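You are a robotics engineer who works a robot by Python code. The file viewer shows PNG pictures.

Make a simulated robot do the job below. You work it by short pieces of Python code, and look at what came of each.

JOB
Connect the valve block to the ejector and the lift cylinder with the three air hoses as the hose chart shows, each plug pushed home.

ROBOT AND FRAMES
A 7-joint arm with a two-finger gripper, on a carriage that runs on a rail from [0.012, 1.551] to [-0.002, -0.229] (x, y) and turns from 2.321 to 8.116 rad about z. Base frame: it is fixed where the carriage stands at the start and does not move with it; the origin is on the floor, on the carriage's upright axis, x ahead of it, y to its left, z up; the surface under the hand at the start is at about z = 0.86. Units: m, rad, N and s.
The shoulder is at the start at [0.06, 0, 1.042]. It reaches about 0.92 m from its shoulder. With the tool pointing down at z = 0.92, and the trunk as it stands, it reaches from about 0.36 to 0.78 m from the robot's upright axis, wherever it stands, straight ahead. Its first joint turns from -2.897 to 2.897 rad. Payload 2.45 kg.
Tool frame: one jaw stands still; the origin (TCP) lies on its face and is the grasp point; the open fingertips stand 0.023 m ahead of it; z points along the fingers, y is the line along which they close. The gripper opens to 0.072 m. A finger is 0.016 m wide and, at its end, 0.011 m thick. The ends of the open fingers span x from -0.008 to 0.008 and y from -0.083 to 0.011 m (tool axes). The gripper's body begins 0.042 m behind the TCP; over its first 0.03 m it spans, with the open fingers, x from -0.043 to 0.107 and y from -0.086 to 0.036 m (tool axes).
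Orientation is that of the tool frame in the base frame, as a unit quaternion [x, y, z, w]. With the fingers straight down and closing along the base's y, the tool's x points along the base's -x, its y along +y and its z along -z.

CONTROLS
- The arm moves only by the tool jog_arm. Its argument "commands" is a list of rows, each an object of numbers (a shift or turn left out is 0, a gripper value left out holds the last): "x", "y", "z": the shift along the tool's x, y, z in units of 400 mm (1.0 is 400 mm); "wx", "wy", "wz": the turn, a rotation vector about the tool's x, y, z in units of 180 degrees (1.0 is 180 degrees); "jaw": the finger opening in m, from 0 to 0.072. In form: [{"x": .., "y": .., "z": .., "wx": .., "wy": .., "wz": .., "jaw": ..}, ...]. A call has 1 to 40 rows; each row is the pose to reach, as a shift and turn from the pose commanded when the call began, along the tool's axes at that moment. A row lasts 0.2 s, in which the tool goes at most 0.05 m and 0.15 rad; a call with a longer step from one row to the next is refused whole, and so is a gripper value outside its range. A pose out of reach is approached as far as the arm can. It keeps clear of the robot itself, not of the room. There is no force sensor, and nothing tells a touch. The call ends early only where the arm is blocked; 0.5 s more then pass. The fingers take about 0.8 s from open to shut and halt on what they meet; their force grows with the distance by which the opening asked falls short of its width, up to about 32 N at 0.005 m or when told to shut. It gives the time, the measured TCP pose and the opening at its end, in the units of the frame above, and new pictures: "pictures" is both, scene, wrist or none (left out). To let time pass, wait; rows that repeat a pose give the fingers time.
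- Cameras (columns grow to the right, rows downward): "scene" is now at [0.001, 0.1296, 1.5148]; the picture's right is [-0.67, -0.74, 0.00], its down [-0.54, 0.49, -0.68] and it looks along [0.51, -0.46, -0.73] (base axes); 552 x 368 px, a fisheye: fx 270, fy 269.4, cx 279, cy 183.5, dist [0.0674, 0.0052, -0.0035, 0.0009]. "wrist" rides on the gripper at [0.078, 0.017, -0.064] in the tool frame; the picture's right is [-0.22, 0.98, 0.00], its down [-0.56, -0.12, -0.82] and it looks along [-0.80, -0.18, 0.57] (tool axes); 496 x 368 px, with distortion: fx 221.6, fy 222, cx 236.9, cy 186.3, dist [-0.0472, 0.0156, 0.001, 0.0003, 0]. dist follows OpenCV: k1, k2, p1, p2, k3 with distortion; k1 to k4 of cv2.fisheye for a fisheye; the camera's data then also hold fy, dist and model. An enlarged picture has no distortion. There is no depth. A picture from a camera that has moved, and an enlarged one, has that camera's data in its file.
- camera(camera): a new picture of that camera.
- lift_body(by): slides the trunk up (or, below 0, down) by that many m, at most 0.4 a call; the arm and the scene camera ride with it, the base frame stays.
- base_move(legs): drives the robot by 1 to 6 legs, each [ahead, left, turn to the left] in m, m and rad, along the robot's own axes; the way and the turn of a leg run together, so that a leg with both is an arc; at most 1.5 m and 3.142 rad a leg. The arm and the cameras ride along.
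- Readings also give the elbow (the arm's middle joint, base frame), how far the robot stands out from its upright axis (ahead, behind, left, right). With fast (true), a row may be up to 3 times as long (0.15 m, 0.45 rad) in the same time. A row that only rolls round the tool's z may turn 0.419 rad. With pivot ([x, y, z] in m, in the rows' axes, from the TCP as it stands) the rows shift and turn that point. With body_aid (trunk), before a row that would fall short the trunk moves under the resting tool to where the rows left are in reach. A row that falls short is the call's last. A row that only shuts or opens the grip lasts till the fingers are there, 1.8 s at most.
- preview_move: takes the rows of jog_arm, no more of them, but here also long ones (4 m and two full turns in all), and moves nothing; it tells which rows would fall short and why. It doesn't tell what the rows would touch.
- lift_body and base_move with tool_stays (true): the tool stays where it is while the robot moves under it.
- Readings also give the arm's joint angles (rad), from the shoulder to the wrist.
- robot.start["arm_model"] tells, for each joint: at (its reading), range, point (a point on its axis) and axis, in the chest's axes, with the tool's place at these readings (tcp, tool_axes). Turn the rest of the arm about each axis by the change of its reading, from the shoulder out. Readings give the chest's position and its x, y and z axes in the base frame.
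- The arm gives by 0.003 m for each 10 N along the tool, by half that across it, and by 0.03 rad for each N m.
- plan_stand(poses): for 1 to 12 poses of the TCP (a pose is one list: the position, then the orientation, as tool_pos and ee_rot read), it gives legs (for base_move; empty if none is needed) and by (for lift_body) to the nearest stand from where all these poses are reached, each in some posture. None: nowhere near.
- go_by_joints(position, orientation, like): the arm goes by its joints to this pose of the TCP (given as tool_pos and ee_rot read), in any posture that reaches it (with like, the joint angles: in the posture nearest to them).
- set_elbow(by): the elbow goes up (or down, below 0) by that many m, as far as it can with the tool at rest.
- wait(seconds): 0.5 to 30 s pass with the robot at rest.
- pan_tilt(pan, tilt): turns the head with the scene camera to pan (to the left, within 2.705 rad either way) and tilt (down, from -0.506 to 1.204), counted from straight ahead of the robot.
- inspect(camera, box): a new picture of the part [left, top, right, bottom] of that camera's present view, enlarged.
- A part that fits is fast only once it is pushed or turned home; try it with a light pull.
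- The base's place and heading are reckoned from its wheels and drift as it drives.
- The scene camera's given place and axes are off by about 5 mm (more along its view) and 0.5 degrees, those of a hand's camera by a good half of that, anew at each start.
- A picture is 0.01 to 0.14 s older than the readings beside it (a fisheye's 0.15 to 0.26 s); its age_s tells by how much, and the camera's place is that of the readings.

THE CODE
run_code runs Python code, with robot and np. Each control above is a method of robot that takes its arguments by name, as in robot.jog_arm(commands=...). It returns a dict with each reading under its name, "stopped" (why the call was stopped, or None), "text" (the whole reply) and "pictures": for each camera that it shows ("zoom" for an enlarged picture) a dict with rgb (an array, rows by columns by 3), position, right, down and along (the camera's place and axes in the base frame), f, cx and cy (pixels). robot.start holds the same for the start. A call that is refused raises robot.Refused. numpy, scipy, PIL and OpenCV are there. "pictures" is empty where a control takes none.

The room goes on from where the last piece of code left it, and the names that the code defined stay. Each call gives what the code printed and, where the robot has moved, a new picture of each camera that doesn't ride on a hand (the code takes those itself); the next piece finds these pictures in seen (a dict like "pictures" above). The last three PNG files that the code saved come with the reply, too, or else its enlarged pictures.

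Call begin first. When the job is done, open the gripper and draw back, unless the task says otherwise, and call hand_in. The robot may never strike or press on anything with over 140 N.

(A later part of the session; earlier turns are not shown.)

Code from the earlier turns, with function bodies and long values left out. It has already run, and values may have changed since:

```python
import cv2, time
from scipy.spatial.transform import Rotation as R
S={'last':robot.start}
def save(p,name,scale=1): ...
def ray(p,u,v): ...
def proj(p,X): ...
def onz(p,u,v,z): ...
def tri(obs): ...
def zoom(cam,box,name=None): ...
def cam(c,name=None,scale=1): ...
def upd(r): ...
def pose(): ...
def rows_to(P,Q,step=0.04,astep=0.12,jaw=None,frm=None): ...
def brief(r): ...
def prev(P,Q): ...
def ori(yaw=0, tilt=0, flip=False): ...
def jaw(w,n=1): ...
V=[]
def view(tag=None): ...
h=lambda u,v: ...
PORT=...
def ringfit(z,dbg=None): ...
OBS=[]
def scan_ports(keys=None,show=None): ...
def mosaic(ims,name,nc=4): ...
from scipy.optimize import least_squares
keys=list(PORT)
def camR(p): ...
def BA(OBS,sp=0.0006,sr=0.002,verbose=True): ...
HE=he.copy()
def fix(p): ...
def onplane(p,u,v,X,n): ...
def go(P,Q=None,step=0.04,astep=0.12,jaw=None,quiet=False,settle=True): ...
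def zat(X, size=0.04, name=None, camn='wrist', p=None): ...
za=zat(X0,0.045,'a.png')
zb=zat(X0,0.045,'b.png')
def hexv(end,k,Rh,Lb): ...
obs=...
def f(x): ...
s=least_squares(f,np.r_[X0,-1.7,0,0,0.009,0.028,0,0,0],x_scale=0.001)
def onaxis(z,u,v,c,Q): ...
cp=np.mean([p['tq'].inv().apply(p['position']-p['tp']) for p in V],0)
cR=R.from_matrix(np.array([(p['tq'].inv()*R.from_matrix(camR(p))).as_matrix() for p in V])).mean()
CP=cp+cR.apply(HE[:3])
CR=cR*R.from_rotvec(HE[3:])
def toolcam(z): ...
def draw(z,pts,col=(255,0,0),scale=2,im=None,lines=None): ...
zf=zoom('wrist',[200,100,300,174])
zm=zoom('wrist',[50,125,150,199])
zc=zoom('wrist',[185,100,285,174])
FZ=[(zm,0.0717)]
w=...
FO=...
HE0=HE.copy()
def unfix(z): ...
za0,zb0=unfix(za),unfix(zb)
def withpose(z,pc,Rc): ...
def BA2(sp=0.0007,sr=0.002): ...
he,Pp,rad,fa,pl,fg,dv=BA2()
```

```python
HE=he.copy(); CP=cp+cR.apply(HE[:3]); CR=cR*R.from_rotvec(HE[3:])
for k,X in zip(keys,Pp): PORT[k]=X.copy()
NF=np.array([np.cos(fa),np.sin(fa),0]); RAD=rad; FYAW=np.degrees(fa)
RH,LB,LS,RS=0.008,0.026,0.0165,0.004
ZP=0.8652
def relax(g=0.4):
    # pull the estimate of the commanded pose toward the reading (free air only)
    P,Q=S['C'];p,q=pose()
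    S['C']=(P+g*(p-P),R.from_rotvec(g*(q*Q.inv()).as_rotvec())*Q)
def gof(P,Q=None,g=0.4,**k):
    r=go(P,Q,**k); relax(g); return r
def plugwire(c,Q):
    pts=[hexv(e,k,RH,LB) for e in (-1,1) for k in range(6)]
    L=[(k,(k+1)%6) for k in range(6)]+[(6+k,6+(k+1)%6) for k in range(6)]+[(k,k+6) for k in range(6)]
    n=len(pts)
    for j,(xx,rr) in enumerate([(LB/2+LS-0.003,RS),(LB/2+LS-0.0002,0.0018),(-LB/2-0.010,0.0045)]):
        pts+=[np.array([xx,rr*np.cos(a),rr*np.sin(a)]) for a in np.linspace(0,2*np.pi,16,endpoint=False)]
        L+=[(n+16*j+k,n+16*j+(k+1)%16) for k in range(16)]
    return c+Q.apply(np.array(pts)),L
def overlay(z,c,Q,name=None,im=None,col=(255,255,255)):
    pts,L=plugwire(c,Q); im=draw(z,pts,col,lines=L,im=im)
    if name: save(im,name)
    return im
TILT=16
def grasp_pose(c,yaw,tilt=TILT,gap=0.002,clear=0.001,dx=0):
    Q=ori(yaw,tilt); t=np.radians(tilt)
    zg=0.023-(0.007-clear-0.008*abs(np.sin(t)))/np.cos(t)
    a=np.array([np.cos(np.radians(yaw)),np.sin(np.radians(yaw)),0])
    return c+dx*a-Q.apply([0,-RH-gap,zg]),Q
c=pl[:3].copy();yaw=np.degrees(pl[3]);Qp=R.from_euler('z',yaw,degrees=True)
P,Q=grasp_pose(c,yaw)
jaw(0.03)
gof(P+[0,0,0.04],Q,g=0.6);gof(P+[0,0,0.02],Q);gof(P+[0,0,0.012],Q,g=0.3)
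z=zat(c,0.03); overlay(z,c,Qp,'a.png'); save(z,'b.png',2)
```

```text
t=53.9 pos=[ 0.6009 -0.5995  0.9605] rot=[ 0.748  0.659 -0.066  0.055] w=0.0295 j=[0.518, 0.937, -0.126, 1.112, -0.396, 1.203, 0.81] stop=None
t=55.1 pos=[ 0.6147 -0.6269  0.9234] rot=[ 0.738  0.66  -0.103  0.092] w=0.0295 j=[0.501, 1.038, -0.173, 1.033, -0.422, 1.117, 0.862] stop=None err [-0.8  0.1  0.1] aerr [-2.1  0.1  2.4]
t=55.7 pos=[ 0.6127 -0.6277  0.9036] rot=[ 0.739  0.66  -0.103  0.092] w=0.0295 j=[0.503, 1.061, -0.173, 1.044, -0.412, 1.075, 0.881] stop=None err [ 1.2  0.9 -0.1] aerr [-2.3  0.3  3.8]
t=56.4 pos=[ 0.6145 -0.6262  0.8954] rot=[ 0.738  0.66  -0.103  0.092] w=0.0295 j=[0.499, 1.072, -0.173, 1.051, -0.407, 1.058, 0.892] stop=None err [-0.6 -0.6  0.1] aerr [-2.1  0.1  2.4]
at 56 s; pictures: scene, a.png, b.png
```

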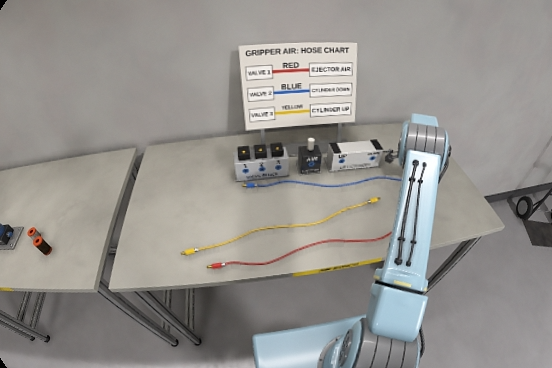

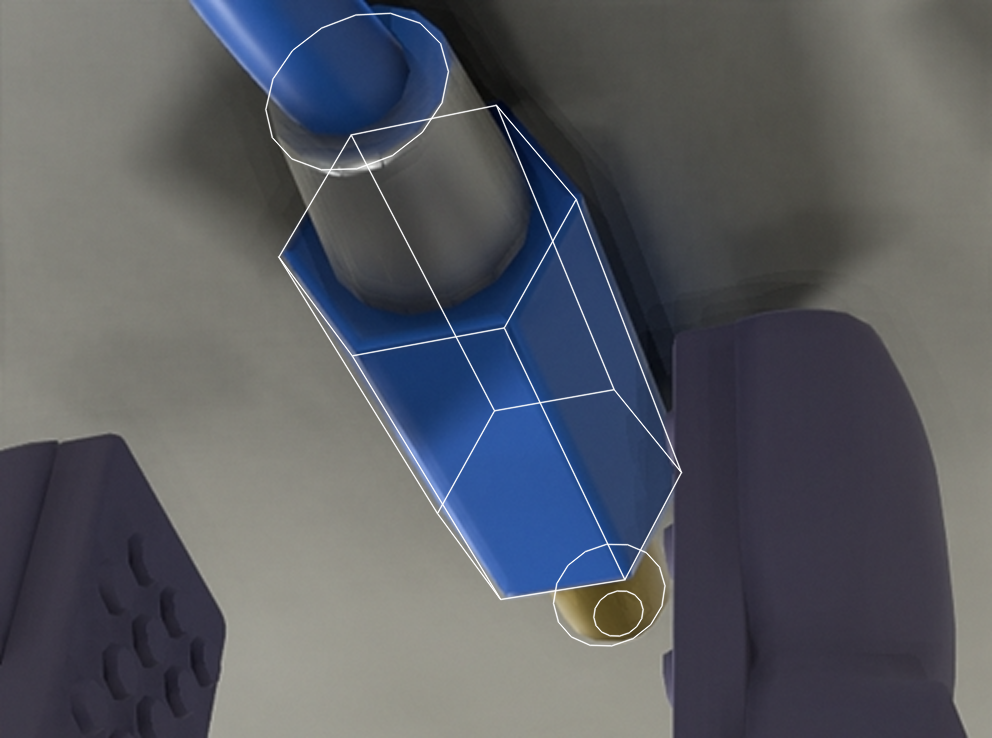

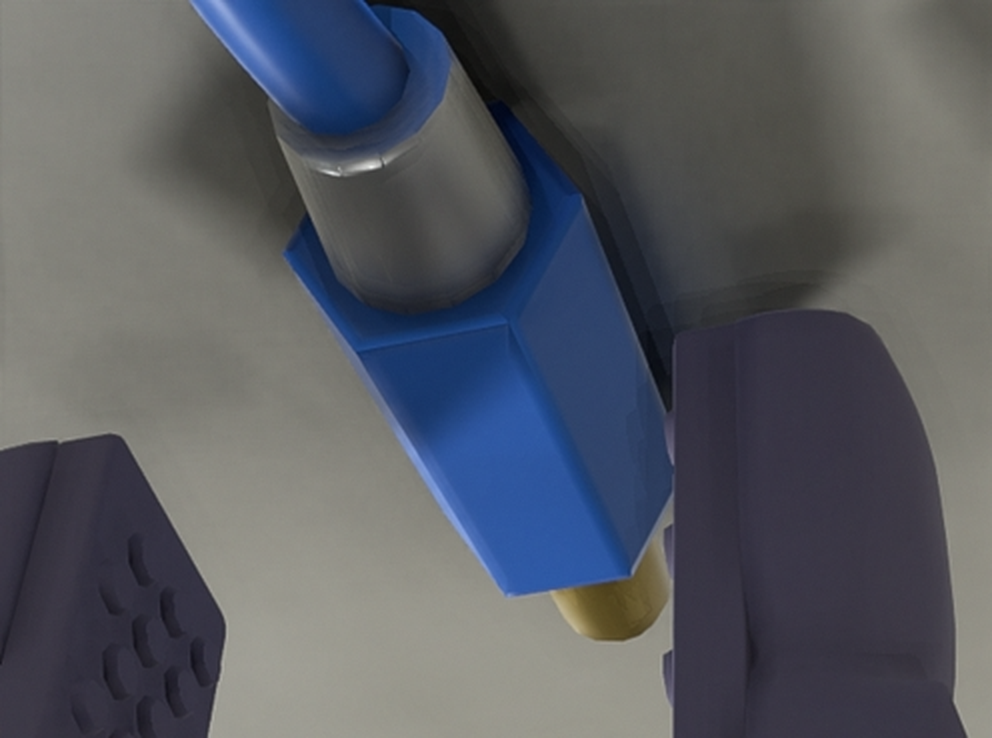

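```python
def shift(a,b,box):
    l,t,r_,bt=box
    A=cv2.cvtColor(a['rgb'],cv2.COLOR_RGB2LAB).astype(np.float32);B=cv2.cvtColor(b['rgb'],cv2.COLOR_RGB2LAB).astype(np.float32)
    m=cv2.matchTemplate(B,A[t:bt,l:r_],cv2.TM_SQDIFF); j,i=np.unravel_index(m.argmin(),m.shape)
    def sub(a,b,c): return 0.5*(a-c)/(a-2*b+c)
    di=sub(*m[j,i-1:i+2]) if 0<i<m.shape[1]-1 else 0; dj=sub(*m[j-1:j+2,i]) if 0<j<m.shape[0]-1 else 0
    return np.array([i+di-l,j+dj-t])
BOX=[168,98,268,172]
def hz():
    z=zoom('wrist',BOX); zt=toolcam(z); z=fix(z); z['tp'],z['tq']=pose(); z['C']=S['C']; z['tool']=zt; return z
prevz=None;ims=[]
for dz in [0.005,0.003,0.0015,0.0,-0.001,-0.002]:
    go(P+[0,0,dz],Q)
    z=hz()
    if prevz is not None:
        u,v=proj(prevz,c+Qp.apply([-LB/2,0,0.004]))[0].astype(int)
        print(dz,shift(prevz,z,[u-70,max(v-40,0),u+50,v+40]))
    prevz=z; ims.append(z['rgb'])
overlay(z,c,Qp,'a.png'); mosaic(ims,'b.png',3)
```

```text
t=56.9 pos=[ 0.6141 -0.6283  0.8884] rot=[ 0.738  0.66  -0.103  0.092] w=0.0295 j=[0.501, 1.082, -0.173, 1.049, -0.401, 1.045, 0.897] stop=None err [-0.2  1.5  0.1] aerr [-2.1  0.1  2.4]
t=57.4 pos=[ 0.6135 -0.627   0.8858] rot=[ 0.738  0.66  -0.103  0.092] w=0.0295 j=[0.501, 1.086, -0.173, 1.051, -0.401, 1.042, 0.901] stop=None err [0.4 0.2 0.7] aerr [-2.1  0.1  2.4]
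0.003 [ 2.0801 23.9807]
t=57.8 pos=[ 0.6147 -0.6264  0.8847] rot=[ 0.738  0.66  -0.103  0.092] w=0.0295 j=[0.501, 1.086, -0.173, 1.051, -0.4, 1.038, 0.901] stop=None err [-0.8 -0.4  0.3] aerr [-2.1  0.1  2.4]
0.0015 [0.532  9.0081]
t=58.6 pos=[ 0.6125 -0.6265  0.8855] rot=[ 0.738  0.66  -0.103  0.092] w=0.0295 j=[0.501, 1.086, -0.175, 1.056, -0.4, 1.035, 0.902] stop=None err [ 1.4 -0.3 -2. ] aerr [-2.1  0.1  2.4]
0.0 [9.2788 6.7895]
t=59.1 pos=[ 0.6125 -0.6265  0.8855] rot=[ 0.738  0.66  -0.103  0.092] w=0.0295 j=[0.501, 1.086, -0.175, 1.056, -0.4, 1.035, 0.904] stop=None err [ 1.4 -0.3 -3. ] aerr [-2.1  0.1  2.4]
-0.001 [-0.0335  0.1042]
t=59.6 pos=[ 0.6125 -0.6265  0.8855] rot=[ 0.738  0.66  -0.103  0.093] w=0.0295 j=[0.499, 1.086, -0.175, 1.056, -0.4, 1.035, 0.904] stop=None err [ 1.4 -0.3 -4. ] aerr [-0.6  1.4  2.2]
-0.002 [0.0554 0.1937]
at 60 s; pictures: scene, a.png, b.png
```

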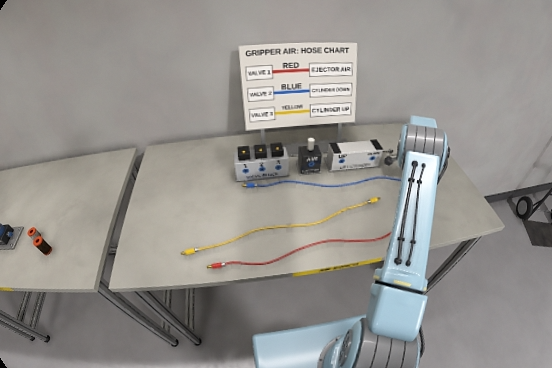

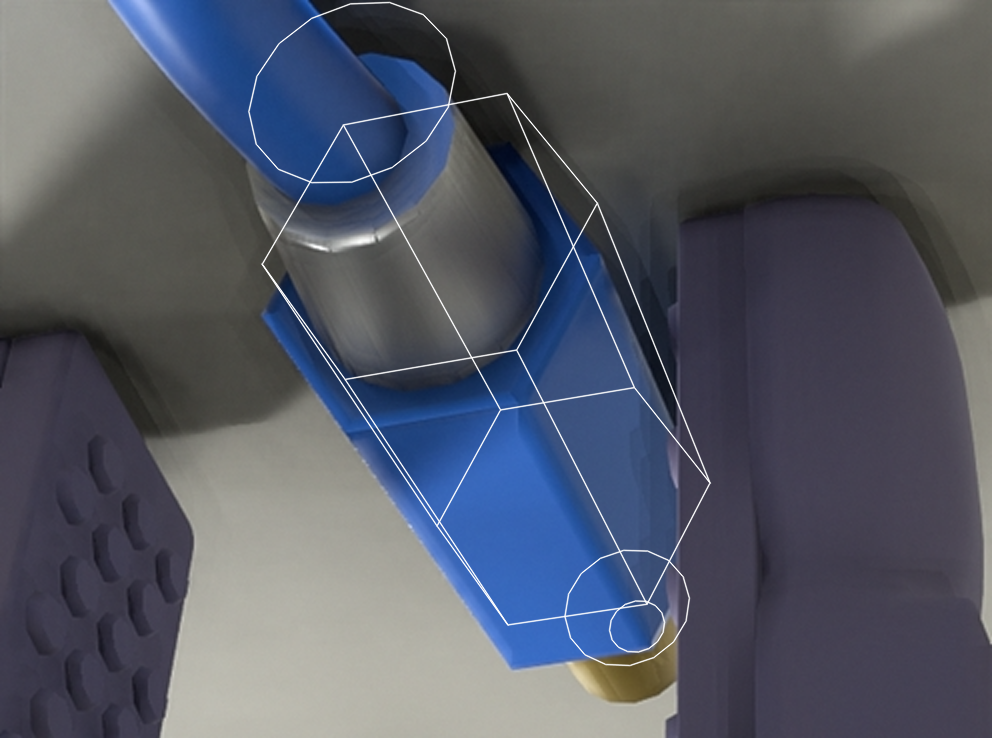

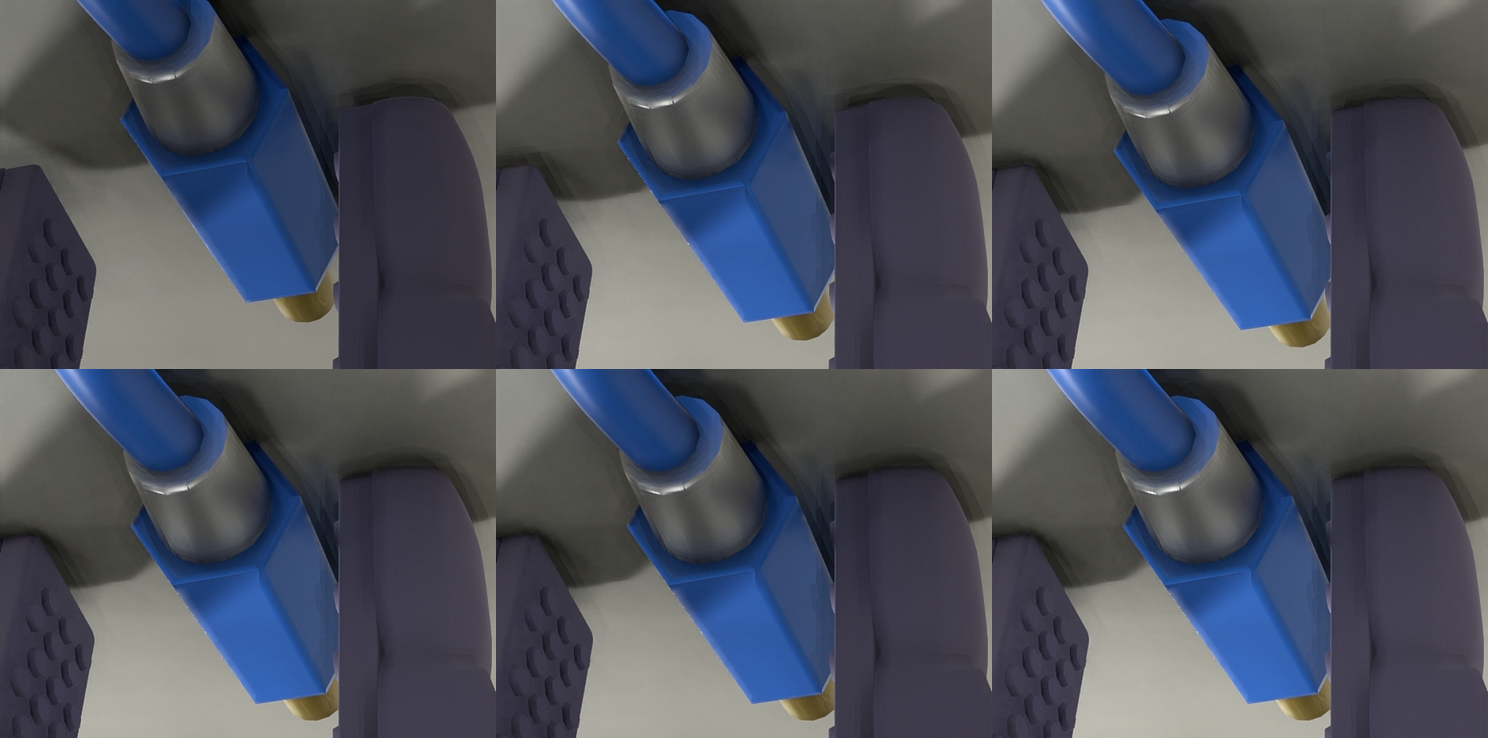

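```python
P1=P+Q.apply([0,-0.0015,0])
go(P+[0,0,0.003],Q); go(P1+[0,0,0.0009],Q)
z0=hz()
jaw(0.019); jaw(0.0,2)
z1=hz()
go(P1+[0,0,0.03],Q,step=0.015)
z2=hz(); save(z2,'a.png',2); mosaic([z0['rgb'],z1['rgb']],'b.png',2); cam('wrist','c.png',2);
```

```text
t=60.4 pos=[ 0.6129 -0.6261  0.8862] rot=[ 0.738  0.66  -0.103  0.092] w=0.0295 j=[0.501, 1.082, -0.175, 1.058, -0.4, 1.038, 0.901] stop=None err [ 1.  -0.7  0.3] aerr [-2.1  0.1  2.4]
t=61.0 pos=[ 0.6119 -0.6255  0.8839] rot=[ 0.738  0.66  -0.103  0.092] w=0.0293 j=[0.501, 1.08, -0.175, 1.066, -0.396, 1.026, 0.906] stop=None err [ 0.5 -1.1  0.5] aerr [-2.1  0.1  2.4]
t=61.5 pos=[ 0.6121 -0.6251  0.8839] rot=[ 0.738  0.66  -0.107  0.095] w=0.0192 j=[0.494, 1.079, -0.182, 1.072, -0.4, 1.019, 0.915] stop=None
t=62.8 pos=[ 0.6119 -0.6251  0.8839] rot=[ 0.738  0.66  -0.104  0.095] w=0.0142 j=[0.497, 1.08, -0.178, 1.07, -0.398, 1.023, 0.909] stop=None
t=63.8 pos=[ 0.6121 -0.6249  0.9128] rot=[ 0.738  0.66  -0.105  0.095] w=0.0142 j=[0.494, 1.042, -0.183, 1.059, -0.408, 1.08, 0.876] stop=None err [ 0.3 -1.7  0.7] aerr [5.  1.1 2.2]
at 64 s; pictures: scene, a.png, b.png, c.png
```

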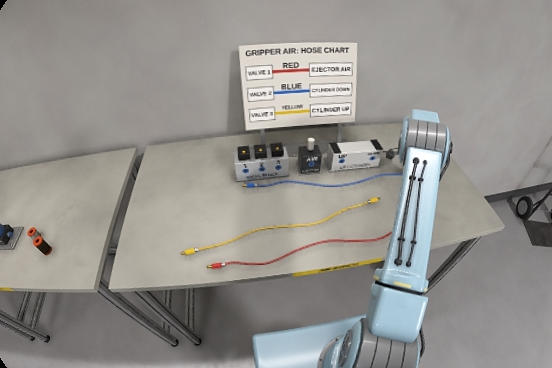

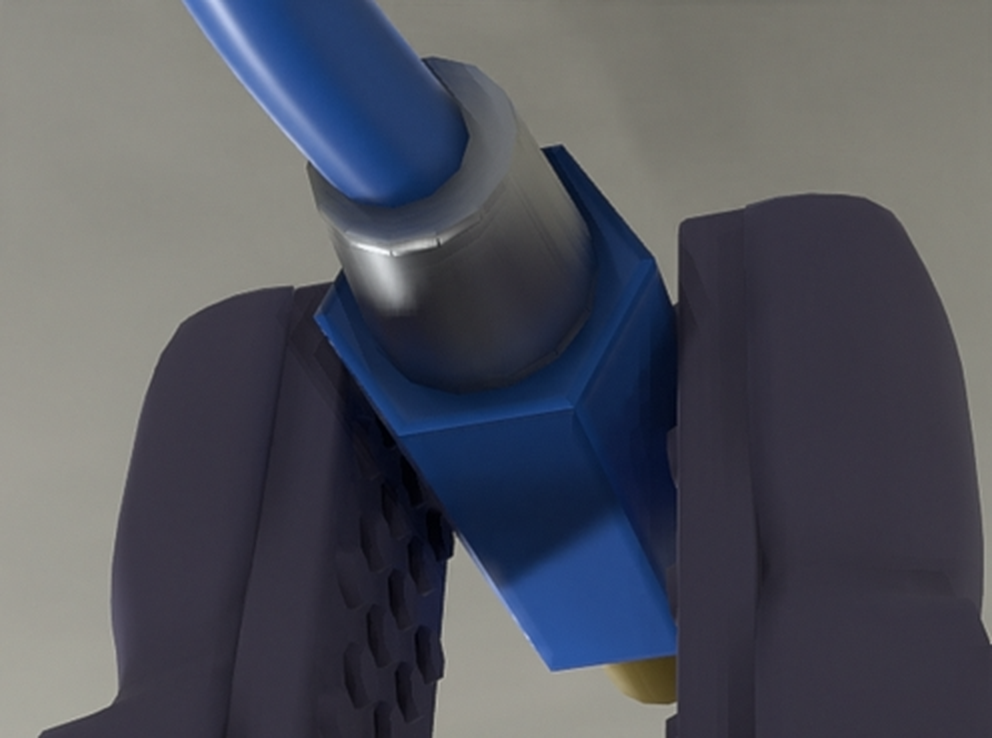

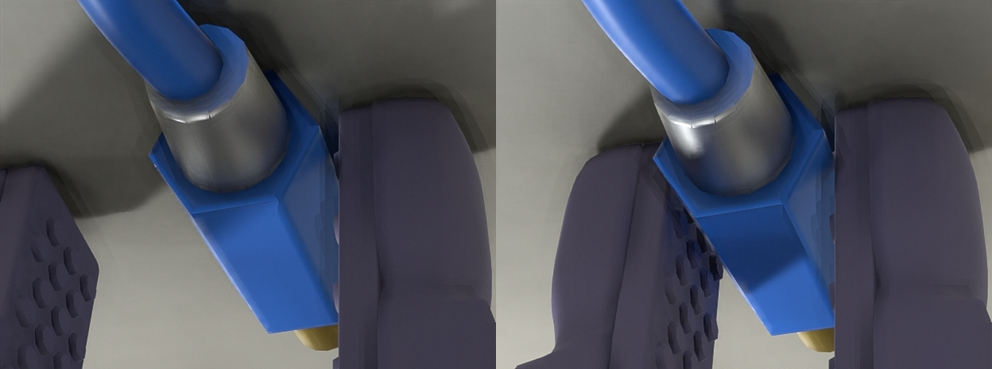

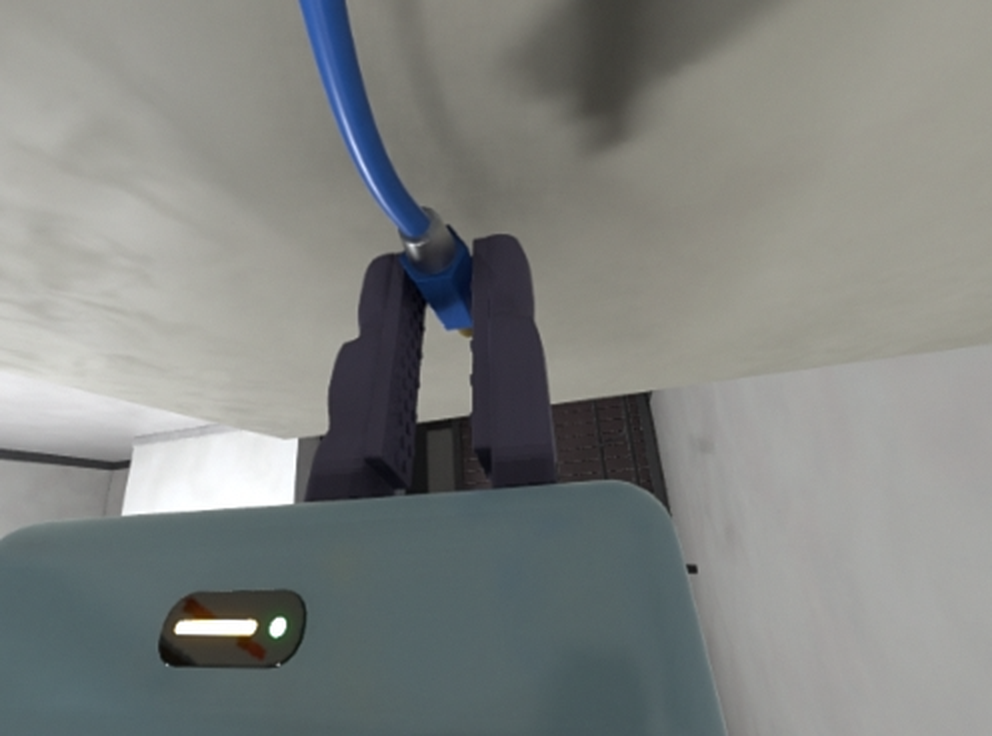

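```python
from scipy.ndimage import map_coordinates, gaussian_filter
from scipy.spatial import ConvexHull
SH=dict(Rh=0.0081,Lb=0.026,xs=0.0254,rs=0.004)
def parts(sh=SH):
    hx=np.array([hexv(e,k,sh['Rh'],sh['Lb']) for e in (-1,1) for k in range(6)])
    an=np.linspace(0,2*np.pi,36,endpoint=False)
    ring=lambda x,r: np.c_[np.full(36,x),r*np.cos(an),r*np.sin(an)]
    st=np.vstack([ring(sh['Lb']/2,sh['rs'])]+[ring(sh['xs']+sh['rs']*np.sin(t),sh['rs']*np.cos(t)) for t in np.linspace(0,1.5,10)])
    fe=np.vstack([ring(-sh['Lb']/2,0.0055),ring(-sh['Lb']/2-0.010,0.0045)])
    return hx,st,fe
def inpoly(poly,pts,m=0):
    poly=poly.astype(np.float32)
    return np.array([cv2.pointPolygonTest(poly,(float(u),float(v)),True)>m for u,v in pts])
def samples(z,c,Q,sh=SH):
    hx,st,fe=parts(sh); o=Q.inv().apply(z['position']-c)
    pr=lambda X: proj(z,c+Q.apply(X))
    hull=lambda X:(lambda uv:uv[ConvexHull(uv).vertices])(pr(X))
    Hh,Hs,Hf=hull(hx),hull(st),hull(fe)
    side=[(o@np.array([0,np.cos(a),np.sin(a)])>sh['Rh']*0.866) for a in np.radians(30+60*np.arange(6))]
    rear=o[0]<-sh['Lb']/2; front=o[0]>sh['Lb']/2
    E=[]
    for k in range(6):
        k2=(k+1)%6
        if side[k] or rear: E.append((0,k,k2))
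        if side[k] or front: E.append((0,6+k,6+k2))
        if side[k] or side[k-1]: E.append((0,k,k+6))
    uv=pr(st); hv=ConvexHull(uv).vertices
    for i,j in zip(hv,np.roll(hv,-1)):
        if not(i<36 and j<36): E.append((1,i,j))
    out=[]
    for pi,i,j in E:
        X=(hx,st)[pi]; a,b=pr(X[[i,j]]); L=np.linalg.norm(b-a)
        if L<0.5: continue
        n=max(1,int(L/4)); nn=np.array([-(b-a)[1],(b-a)[0]])/L
        for t in (np.arange(n)+.5)/n:
            if pi==0 and not 0.08<t<0.92: continue
            out.append((pi,i,j,t,*(a+(b-a)*t),*nn))
    out=np.array(out); uv=out[:,4:6]; isH=out[:,0]==0
    keep=np.ones(len(out),bool)
    if rear: keep&=~inpoly(Hf,uv,-3)
    if front: keep&=~(isH&inpoly(Hs,uv,-3))
    else: keep&=~(~isH&inpoly(Hh,uv,-3))
    H,W=z['rgb'].shape[:2]
    keep&=(uv[:,0]>4)&(uv[:,0]<W-5)&(uv[:,1]>4)&(uv[:,1]<H-5)
    return out[keep]
def fitplug(z,c,Q,mask=None,rng=(10,6,4,3),prior=None,sh=SH,verbose=True):
    lab=cv2.cvtColor(z['rgb'],cv2.COLOR_RGB2LAB).astype(float); lab=np.stack([gaussian_filter(lab[...,i],0.8) for i in range(3)],0)
    hx,st,fe=parts(sh)
    for rg in rng:
        sm=samples(z,c,Q,sh)
        if mask is not None: sm=sm[mask(sm[:,4:6])]
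        ts=np.arange(-rg-1,rg+1.01,0.5); T=[];Wt=[]
        for s_ in sm:
            tn=np.array([s_[7],-s_[6]]); g=0
            pts=s_[4:6][None,None]+ts[None,:,None]*s_[6:8]+np.array([-1.5,0,1.5])[:,None,None]*tn
            pf=np.stack([map_coordinates(ch,[pts[...,1],pts[...,0]],order=1,mode='nearest').mean(0) for ch in lab],1)*[0.6,1,1]
            g=np.linalg.norm(pf[2:]-pf[:-2],axis=1); g2=g*np.exp(-0.5*(ts[1:-1]/(1.5*rg))**2); i=g2[1:-1].argmax()+1
            den=g[i-1]-2*g[i]+g[i+1]; d=0.5*(g[i-1]-g[i+1])/den if den<0 else 0
            T.append(ts[1:-1][i]+0.5*np.clip(d,-1,1)); Wt.append(min(1,g[i]/5) if g[i]>1.2 else 0)
        T=np.array(T);Wt=np.array(Wt); tg=sm[:,4:6]+T[:,None]*sm[:,6:8]
        X=np.array([(lambda A:A[int(s_[1])]*(1-s_[3])+A[int(s_[2])]*s_[3])((hx,st)[int(s_[0])]) for s_ in sm])
        def f(x):
            c2=c+x[:3];Q2=Q*R.from_rotvec(x[3:])
            r_=((proj(z,c2+Q2.apply(X))-tg)*sm[:,6:8]).sum(1)*Wt
            r_=np.sign(r_)*np.sqrt(np.log1p(r_**2))
            return np.r_[r_,prior(c2,Q2)] if prior else r_
        so=least_squares(f,np.zeros(6),x_scale=[.001]*3+[.02]*3)
        c=c+so.x[:3];Q=Q*R.from_rotvec(so.x[3:])
    if verbose: print('fit c',np.round(c*1000,2),'n',int((Wt>0).sum()),'rms',round(float(np.sqrt(np.mean(so.fun**2))),2))
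    return c,Q,tg[Wt>0]
def show(z,c,Q,name=None,tg=None):
    im=cv2.resize(z['rgb'],None,fx=2,fy=2,interpolation=cv2.INTER_CUBIC)
    for u,v in samples(z,c,Q)[:,4:6]: cv2.circle(im,(int(round(2*u+.5)),int(round(2*v+.5))),1,(255,255,255),-1)
    if tg is not None:
        for u,v in tg: cv2.circle(im,(int(round(2*u+.5)),int(round(2*v+.5))),1,(0,255,0),-1)
    if name: save(im,name)
    return im
def plug_in_tool(tilt=TILT): return ori(0,tilt).inv()
def desc(c,Q):
    a=Q.apply([1,0,0]); tip=c+a*SH['xs']
    print(' centre',np.round(c*1000,2),'tip',np.round(tip*1000,2),'pitch',round(np.degrees(np.arctan2(a[2],-a[0])),2),'yaw',round(np.degrees(np.arcsin(a[1])),2),'roll',round(np.degrees(np.arcsin(Q.apply([0,0,1])[1])),1))
def inhand(z,c0=None,Q0=None,name=None,rng=(14,8,5,3,3)):
    zt=z['tool']; w=S['last']['gripper_width']
    if c0 is None: c0=np.array([0,-w/2,0.0182]);Q0=plug_in_tool()
    ue=proj(zt,[0.0077,0.0,0.02])[0,0]
    pri=lambda c,Q: np.r_[(c[1]+w/2)/0.0002,Q.apply([1,0,0])[1]/0.005]
    c,Q,tg=fitplug(zt,c0,Q0,mask=lambda uv:uv[:,0]<ue-3,prior=pri,rng=rng)
    desc(c,Q)
    if name: show(zt,c,Q,name,tg)
    return c,Q
ch,Qh=inhand(z2,name='a.png')
c_,Q_,tg=fitplug(z2['tool'],ch,Qh,mask=lambda uv:uv[:,0]<332); desc(c_,Q_)
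inhand(z1)
zA=fix(za0); c_,Q_,tg=fitplug(zA,c,Qp); print(Q_.as_euler('ZYX',degrees=True)); show(zA,c_,Q_,'b.png');
```

```text
fit c [-0.27 -7.34 18.56] n 185 rms 0.56
 centre [-0.27 -7.34 18.56] tip [-24.69  -7.11  25.54] pitch 15.95 yaw 0.52 roll -0.8
fit c [-0.28 -7.34 18.57] n 189 rms 0.53
 centre [-0.28 -7.34 18.57] tip [-24.71  -7.08  25.54] pitch 15.94 yaw 0.57 roll -0.8
fit c [-0.3  -7.37 18.6 ] n 185 rms 0.57
 centre [-0.3  -7.37 18.6 ] tip [-24.73  -7.21  25.57] pitch 15.92 yaw 0.35 roll -0.6
fit c [ 603.35 -630.67  865.36] n 179 rms 0.42
[-95.7242   0.3661   0.5928]
at 64 s; pictures: a.png, b.png
```

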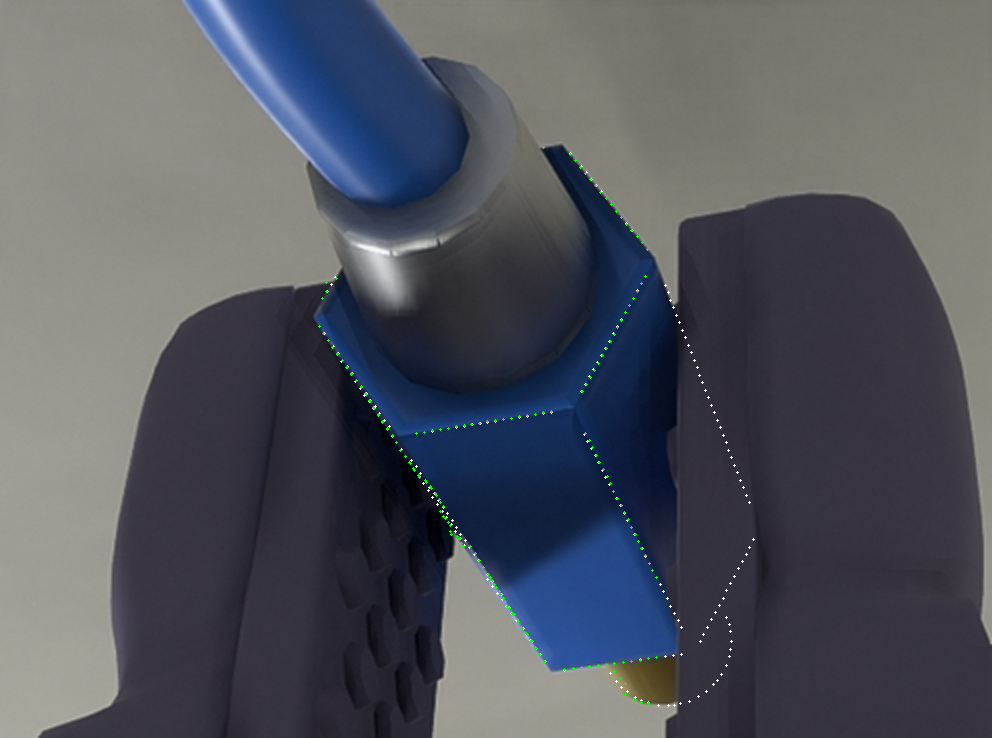

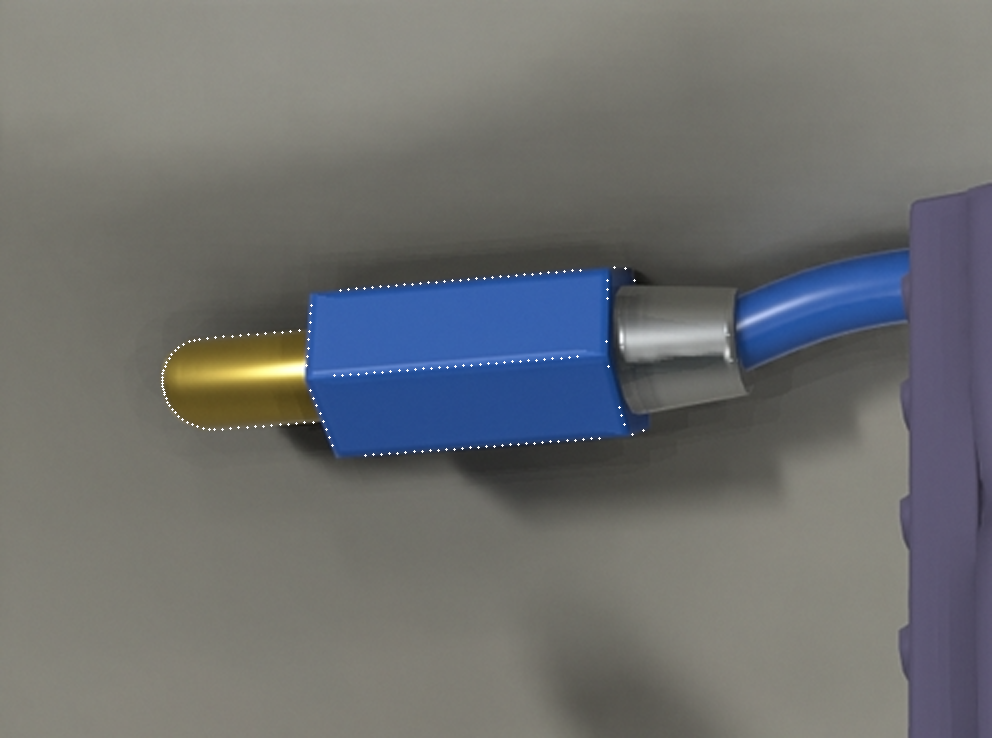

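```python
def insert_pose(k,ch,Qh,d,dy=0,dz=0):
    # tool pose that puts the plug's front shoulder d short of the face, axis on the port's axis
    a=Qh.apply([1,0,0]); pitch=np.degrees(np.arctan2(a[2],-a[0]))
    Q=ori(FYAW,pitch)
    sh=ch+a*(LB/2); tip=ch+a*SH['xs']; ref=(sh+tip)/2
    LY=np.array([-NF[1],NF[0],0])
    X=PORT[k]+NF*(-d+(SH['xs']-LB/2)/2)+LY*dy+[0,0,dz]
    return X-Q.apply(ref),Q
go([0.61,-0.60,0.94],ori(-80,16),step=0.02,astep=0.08)
go([0.61,-0.54,0.94],ori(-35,16),step=0.02,astep=0.08)
s_a=cam('scene','a.png',1.5)
P,Q=insert_pose('dn',ch,Qh,0.045)
gof(P,Q,step=0.02,astep=0.08)
cam('wrist','b.png',2); z=hz(); ch,Qh=inhand(z,ch,Qh,'c.png')
```

```text
t=64.9 pos=[ 0.6095 -0.5991  0.9408] rot=[ 0.636  0.758 -0.093  0.106] w=0.0142 j=[0.503, 0.923, -0.106, 1.216, -0.431, 0.963, 0.688] stop=None err [ 0.5 -0.9 -0.8] aerr [ 4.8 -5.4  0.8]
t=67.4 pos=[ 0.6106 -0.5396  0.9394] rot=[ 0.3    0.944 -0.043  0.131] w=0.0142 j=[0.66, 0.824, 0.22, 1.457, -0.511, 0.717, 0.14] stop=None err [-0.6 -0.4  0.6] aerr [ 0.6 -3.7  4.9]
t=69.5 pos=[ 0.623  -0.476   0.9281] rot=[ 0.004  0.991 -0.002  0.137] w=0.0142 j=[0.756, 0.848, 0.464, 1.529, -0.578, 0.696, -0.349] stop=None err [ 0.2 -1.2  1.3] aerr [ 2.8 -3.7  1.7]
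fit c [-0.2  -7.42 18.73] n 184 rms 0.67
 centre [-0.2  -7.42 18.73] tip [-24.55  -7.51  25.96] pitch 16.54 yaw -0.2 roll -0.5
at 70 s; pictures: scene, a.png, b.png, c.png
```

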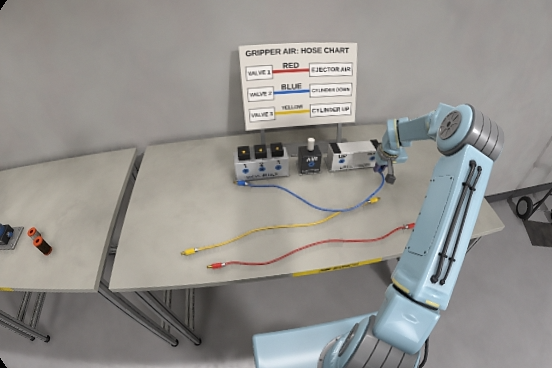

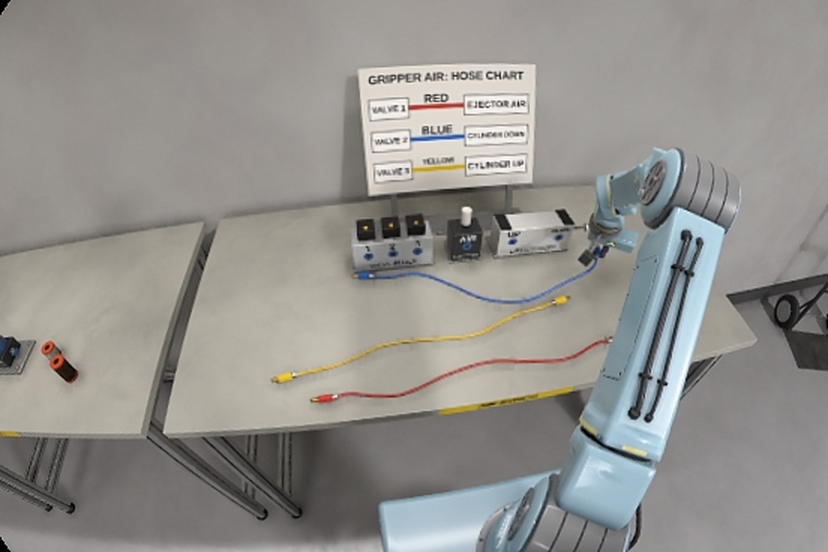

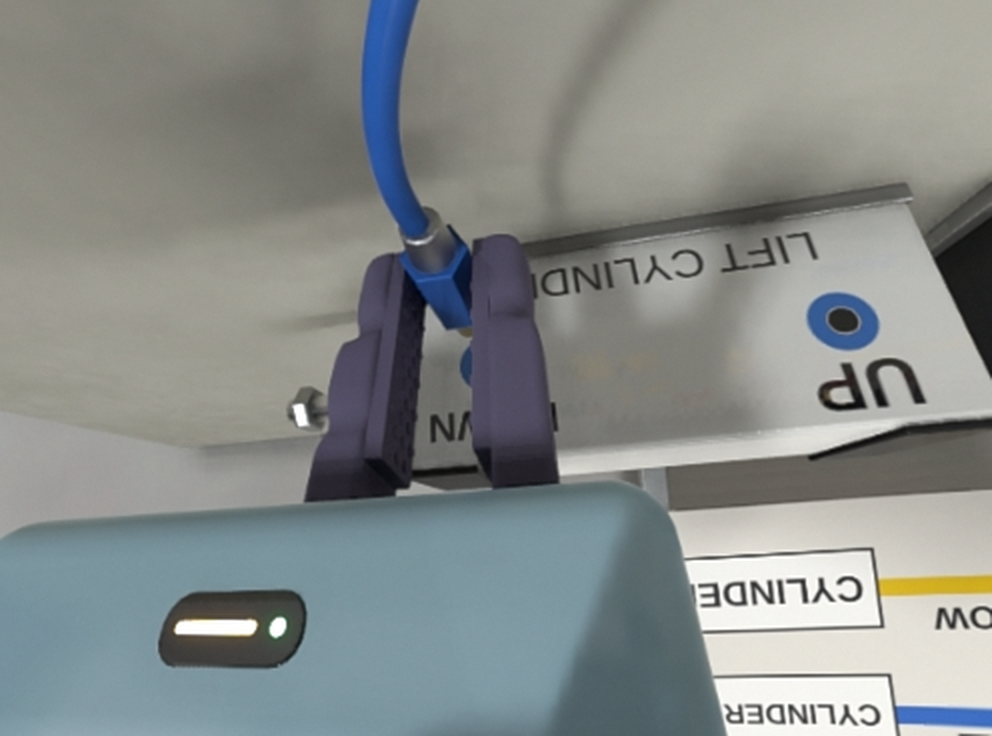

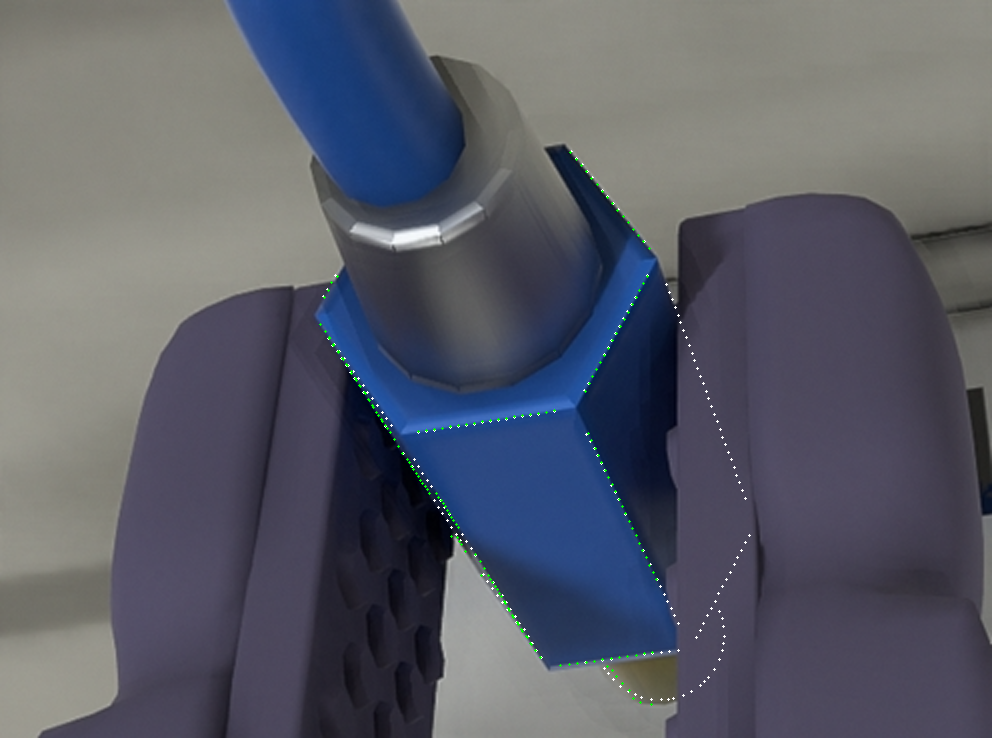

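```python
LY=np.array([-NF[1],NF[0],0]);UZ=np.array([0,0,1.])
def ringpts(k,n=72,r=None):
    an=np.linspace(0,2*np.pi,n,endpoint=False); r=r or RAD
    return PORT[k]+r*(np.outer(np.cos(an),LY)+np.outer(np.sin(an),UZ))
def ringedges(z,zc,k,rg):
    X=ringpts(k); uv=proj(zc,X); tn=np.roll(uv,-1,0)-np.roll(uv,1,0); nn=np.c_[tn[:,1],-tn[:,0]]; nn/=np.linalg.norm(nn,axis=1)[:,None]
    if ((uv-uv.mean(0))*nn).sum()<0: nn=-nn
    im=[gaussian_filter(z['rgb'][...,i].astype(float),0.8) for i in range(3)]
    ts=np.arange(-rg-4,rg+4.01,0.5); out=[]; H,W=im[0].shape
    for x,p,n in zip(X,uv,nn):
        pts=p+ts[:,None]*n
        if pts.min()<1 or pts[:,0].max()>W-2 or pts[:,1].max()>H-2: continue
        pf=np.stack([map_coordinates(ch_,[pts[:,1],pts[:,0]],order=1) for ch_ in im],1)
        b=pf[:,2]-pf[:,0]; g=b[:-2]-b[2:]; i=g[7:-7].argmax()+7
        ins=pf[i+1-7];ou=pf[i+1+7]
        if (ins[2]-ins[0])/(ins[2]+ins[0]+20)<0.22 or g[i]<6: continue
        if ou[2]-ou[1]>0.10*ou[1]+3: continue
        if ou[0]-ou[2]>25: continue
        den=g[i-1]-2*g[i]+g[i+1]; d=0.5*(g[i-1]-g[i+1])/den if den<0 else 0
        out.append((x,p+(ts[i+1]+0.5*d)*n,n))
    return out
def locate(ks,name=None,sp=0.001,sr=0.002):
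    # tool pose from the rings, with the readings as prior
    pw=cam('wrist'); pf_=fix(pw); p1,q1=pose()
    q2=R.from_matrix(camR(pf_))*CR.inv(); p2=pf_['position']-q2.apply(CP)
    p0=(p1+p2)/2; q0=R.concatenate([q1,q2]).mean()
    Z=[]
    for k in ks:
        u,v=proj(pf_,PORT[k])[0]
        if not(5<u<491 and 5<v<363): continue
        u=np.clip(u,42,454);v=np.clip(v,31,337)
        Z.append((k,zoom('wrist',[u-42,v-31,u+42,v+31])))
    def cams(x,z):
        q=R.from_rotvec(x[3:])*q0; return withpose(z,p0+x[:3]+q.apply(CP),(q*CR).as_matrix())
    x=np.zeros(6)
    for rg in (22,8,4):
        E=[(k,z,ringedges(z,cams(x,z),k,rg)) for k,z in Z]
        def f(x):
            rs=[]
            for k,z,e in E:
                if len(e)<4: continue
                X,t,n=[np.array(a) for a in zip(*e)]
                r_=((proj(cams(x,z),X)-t)*n).sum(1)/1.2
                rs.append(np.sign(r_)*np.sqrt(np.log1p(r_**2)))
            return np.concatenate(rs+[x[:3]/sp,x[3:]/sr])
        so=least_squares(f,x,x_scale=0.001); x=so.x
    if name:
        ims=[]
        for k,z,e in E:
            im=z['rgb'].copy()
            for u,v in proj(cams(x,z),ringpts(k)): cv2.circle(im,(int(round(u)),int(round(v))),1,(255,0,0),-1)
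            for _,t,_ in e: cv2.circle(im,(int(round(t[0])),int(round(t[1]))),1,(0,255,0),-1)
            ims.append(im)
        mosaic(ims,name,min(3,len(ims)))
    sd=np.sqrt(np.diag(np.linalg.inv(so.jac.T@so.jac)))
    print(' locate',[(k,len(e)) for k,z,e in E],'corr',np.round(x*1000,1),'sd',np.round(sd[:3]*1000,2))
    return p0+x[:3],R.from_rotvec(x[3:])*q0
def offset(k,p,q,ch,Qh):
    a=Qh.apply([1,0,0]); tip=p+q.apply(ch+a*SH['xs']); sh=p+q.apply(ch+a*LB/2); aw=q.apply(a)
    d=tip-PORT[k]; o=np.array([-(sh-PORT[k])@NF,d@LY,d[2]])
    print(f' {k}: shoulder gap {o[0]*1000:.1f}  tip dy {o[1]*1000:.2f} dz {o[2]*1000:.2f}  axis yaw {np.degrees(aw@LY):.2f} pitch {np.degrees(aw[2]):.2f}')
    return o
NB={'v1':['v1','v2','v3'],'v2':['v1','v2','v3'],'v3':['v1','v2','v3','ej'],'ej':['v3','ej','up'],'up':['ej','up','dn'],'dn':['up','dn']}
ch,Qh=inhand(z2)
P,Q=insert_pose('dn',ch,Qh,0.024,dy=0.014)
gof(P,Q,step=0.01)
p_,q_=locate(NB['dn'],'a.png'); o=offset('dn',p_,q_,ch,Qh)
P,Q=insert_pose('dn',ch,Qh,0.021)
go(P,Q,step=0.01)
p_,q_=locate(NB['dn'],'b.png'); o=offset('dn',p_,q_,ch,Qh)
```

```text
fit c [-0.27 -7.34 18.56] n 185 rms 0.56
 centre [-0.27 -7.34 18.56] tip [-24.69  -7.11  25.54] pitch 15.95 yaw 0.52 roll -0.8
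t=70.7 pos=[ 0.6444 -0.463   0.929 ] rot=[ 0.005  0.991 -0.003  0.137] w=0.0142 j=[0.702, 0.874, 0.452, 1.464, -0.583, 0.733, -0.333] stop=None err [-0.1 -0.4  0.4] aerr [ 4.5 -3.7  3.9]
 locate [('up', 72), ('dn', 33)] corr [ 0.1 -0.9 -0.1 -0.4 -2.6 -3.2] sd [0.15 0.13 0.1 ]
 dn: shoulder gap 23.5  tip dy 13.89 dz -1.04  axis yaw 0.19 pitch -0.01
t=71.5 pos=[ 0.646  -0.478   0.9295] rot=[ 0.005  0.991 -0.002  0.137] w=0.0142 j=[0.719, 0.892, 0.457, 1.424, -0.585, 0.761, -0.374] stop=None err [ 1.2  0.6 -0.1] aerr [ 2.6 -3.7  3.6]
 locate [('up', 72), ('dn', 18)] corr [ 0.7  0.2 -0.6 -2.9 -2.5 -4.2] sd [0.16 0.13 0.11]
 dn: shoulder gap 21.2  tip dy -0.72 dz -0.06  axis yaw 0.12 pitch 0.01
at 72 s; pictures: scene, a.png, b.png
```

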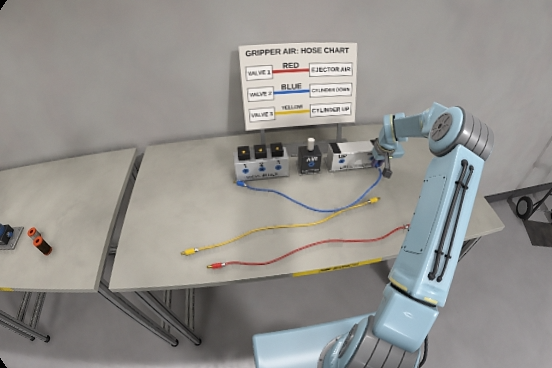

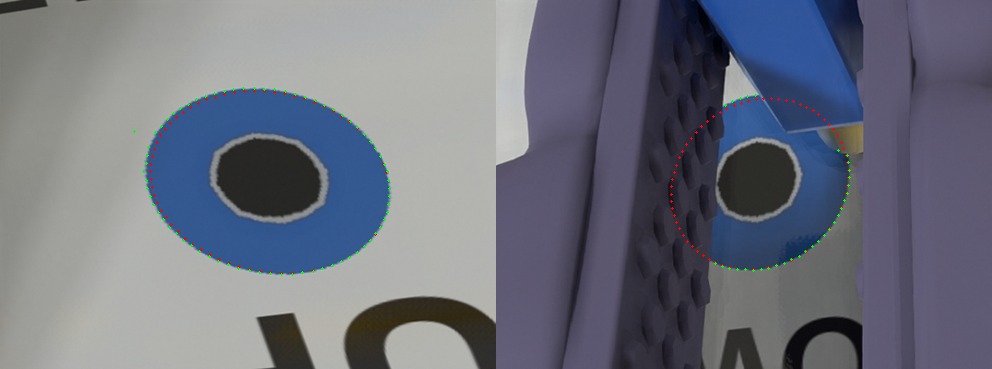

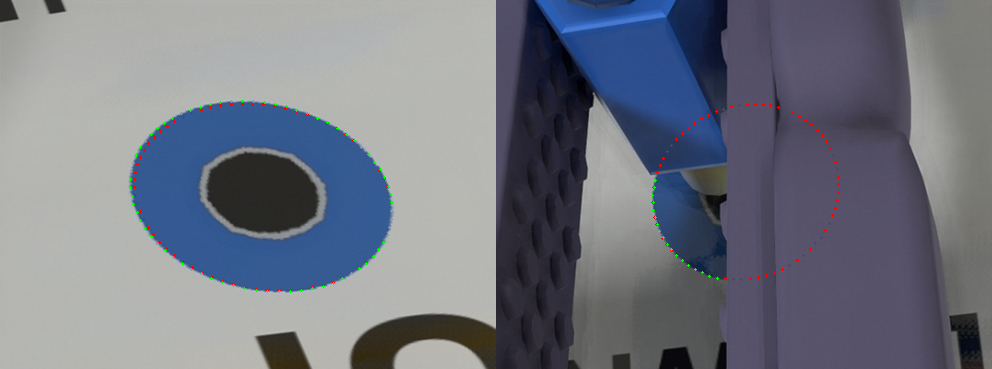

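```python
RAD=0.0105
def step_in(k,d,dy,dz,name=None,hand=False):
    P,Q=insert_pose(k,ch,Qh,d,dy,dz)
    go(P,Q,step=0.003)
    p_,q_=locate(NB[k],name)
    if hand:
        z=hz(); c2,Q2=inhand(z,ch,Qh,rng=(6,4,3)); S['hz']=z
    else: c2,Q2=ch,Qh
    return offset(k,p_,q_,c2,Q2)
dy,dz=0.0006,0.0002
o=step_in('dn',0.018,dy,dz)
o=step_in('dn',0.011,dy,dz,'a.png',True); save(S['hz'],'b.png',2)
```

```text
t=72.4 pos=[ 0.6484 -0.4768  0.9295] rot=[ 0.005  0.991 -0.003  0.137] w=0.0142 j=[0.714, 0.897, 0.456, 1.414, -0.585, 0.768, -0.375] stop=None err [1.8 0.  0.1] aerr [ 4.5 -3.7  3.9]
 locate [('up', 72), ('dn', 20)] corr [ 0.8  0.4  0.2 -2.8 -1.8 -4.2] sd [0.13 0.1  0.1 ]
 dn: shoulder gap 18.7  tip dy 0.02 dz 0.13  axis yaw 0.07 pitch -0.05
t=73.3 pos=[ 0.6558 -0.4767  0.9287] rot=[ 0.004  0.991 -0.002  0.137] w=0.0142 j=[0.703, 0.911, 0.454, 1.381, -0.588, 0.789, -0.386] stop=None err [ 1.4 -0.1  0.9] aerr [ 2.8 -3.7  1.7]
 locate [('up', 72), ('dn', 16)] corr [ 0.3  0.4 -0.3 -2.6 -1.8 -4.7] sd [0.12 0.09 0.09]
fit c [-0.28 -7.36 18.59] n 185 rms 0.62
 centre [-0.28 -7.36 18.59] tip [-24.72  -7.34  25.51] pitch 15.82 yaw 0.04 roll -0.5
 dn: shoulder gap 11.7  tip dy 0.32 dz 0.14  axis yaw -0.30 pitch 0.09
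at 73 s; pictures: scene, a.png, b.png
```

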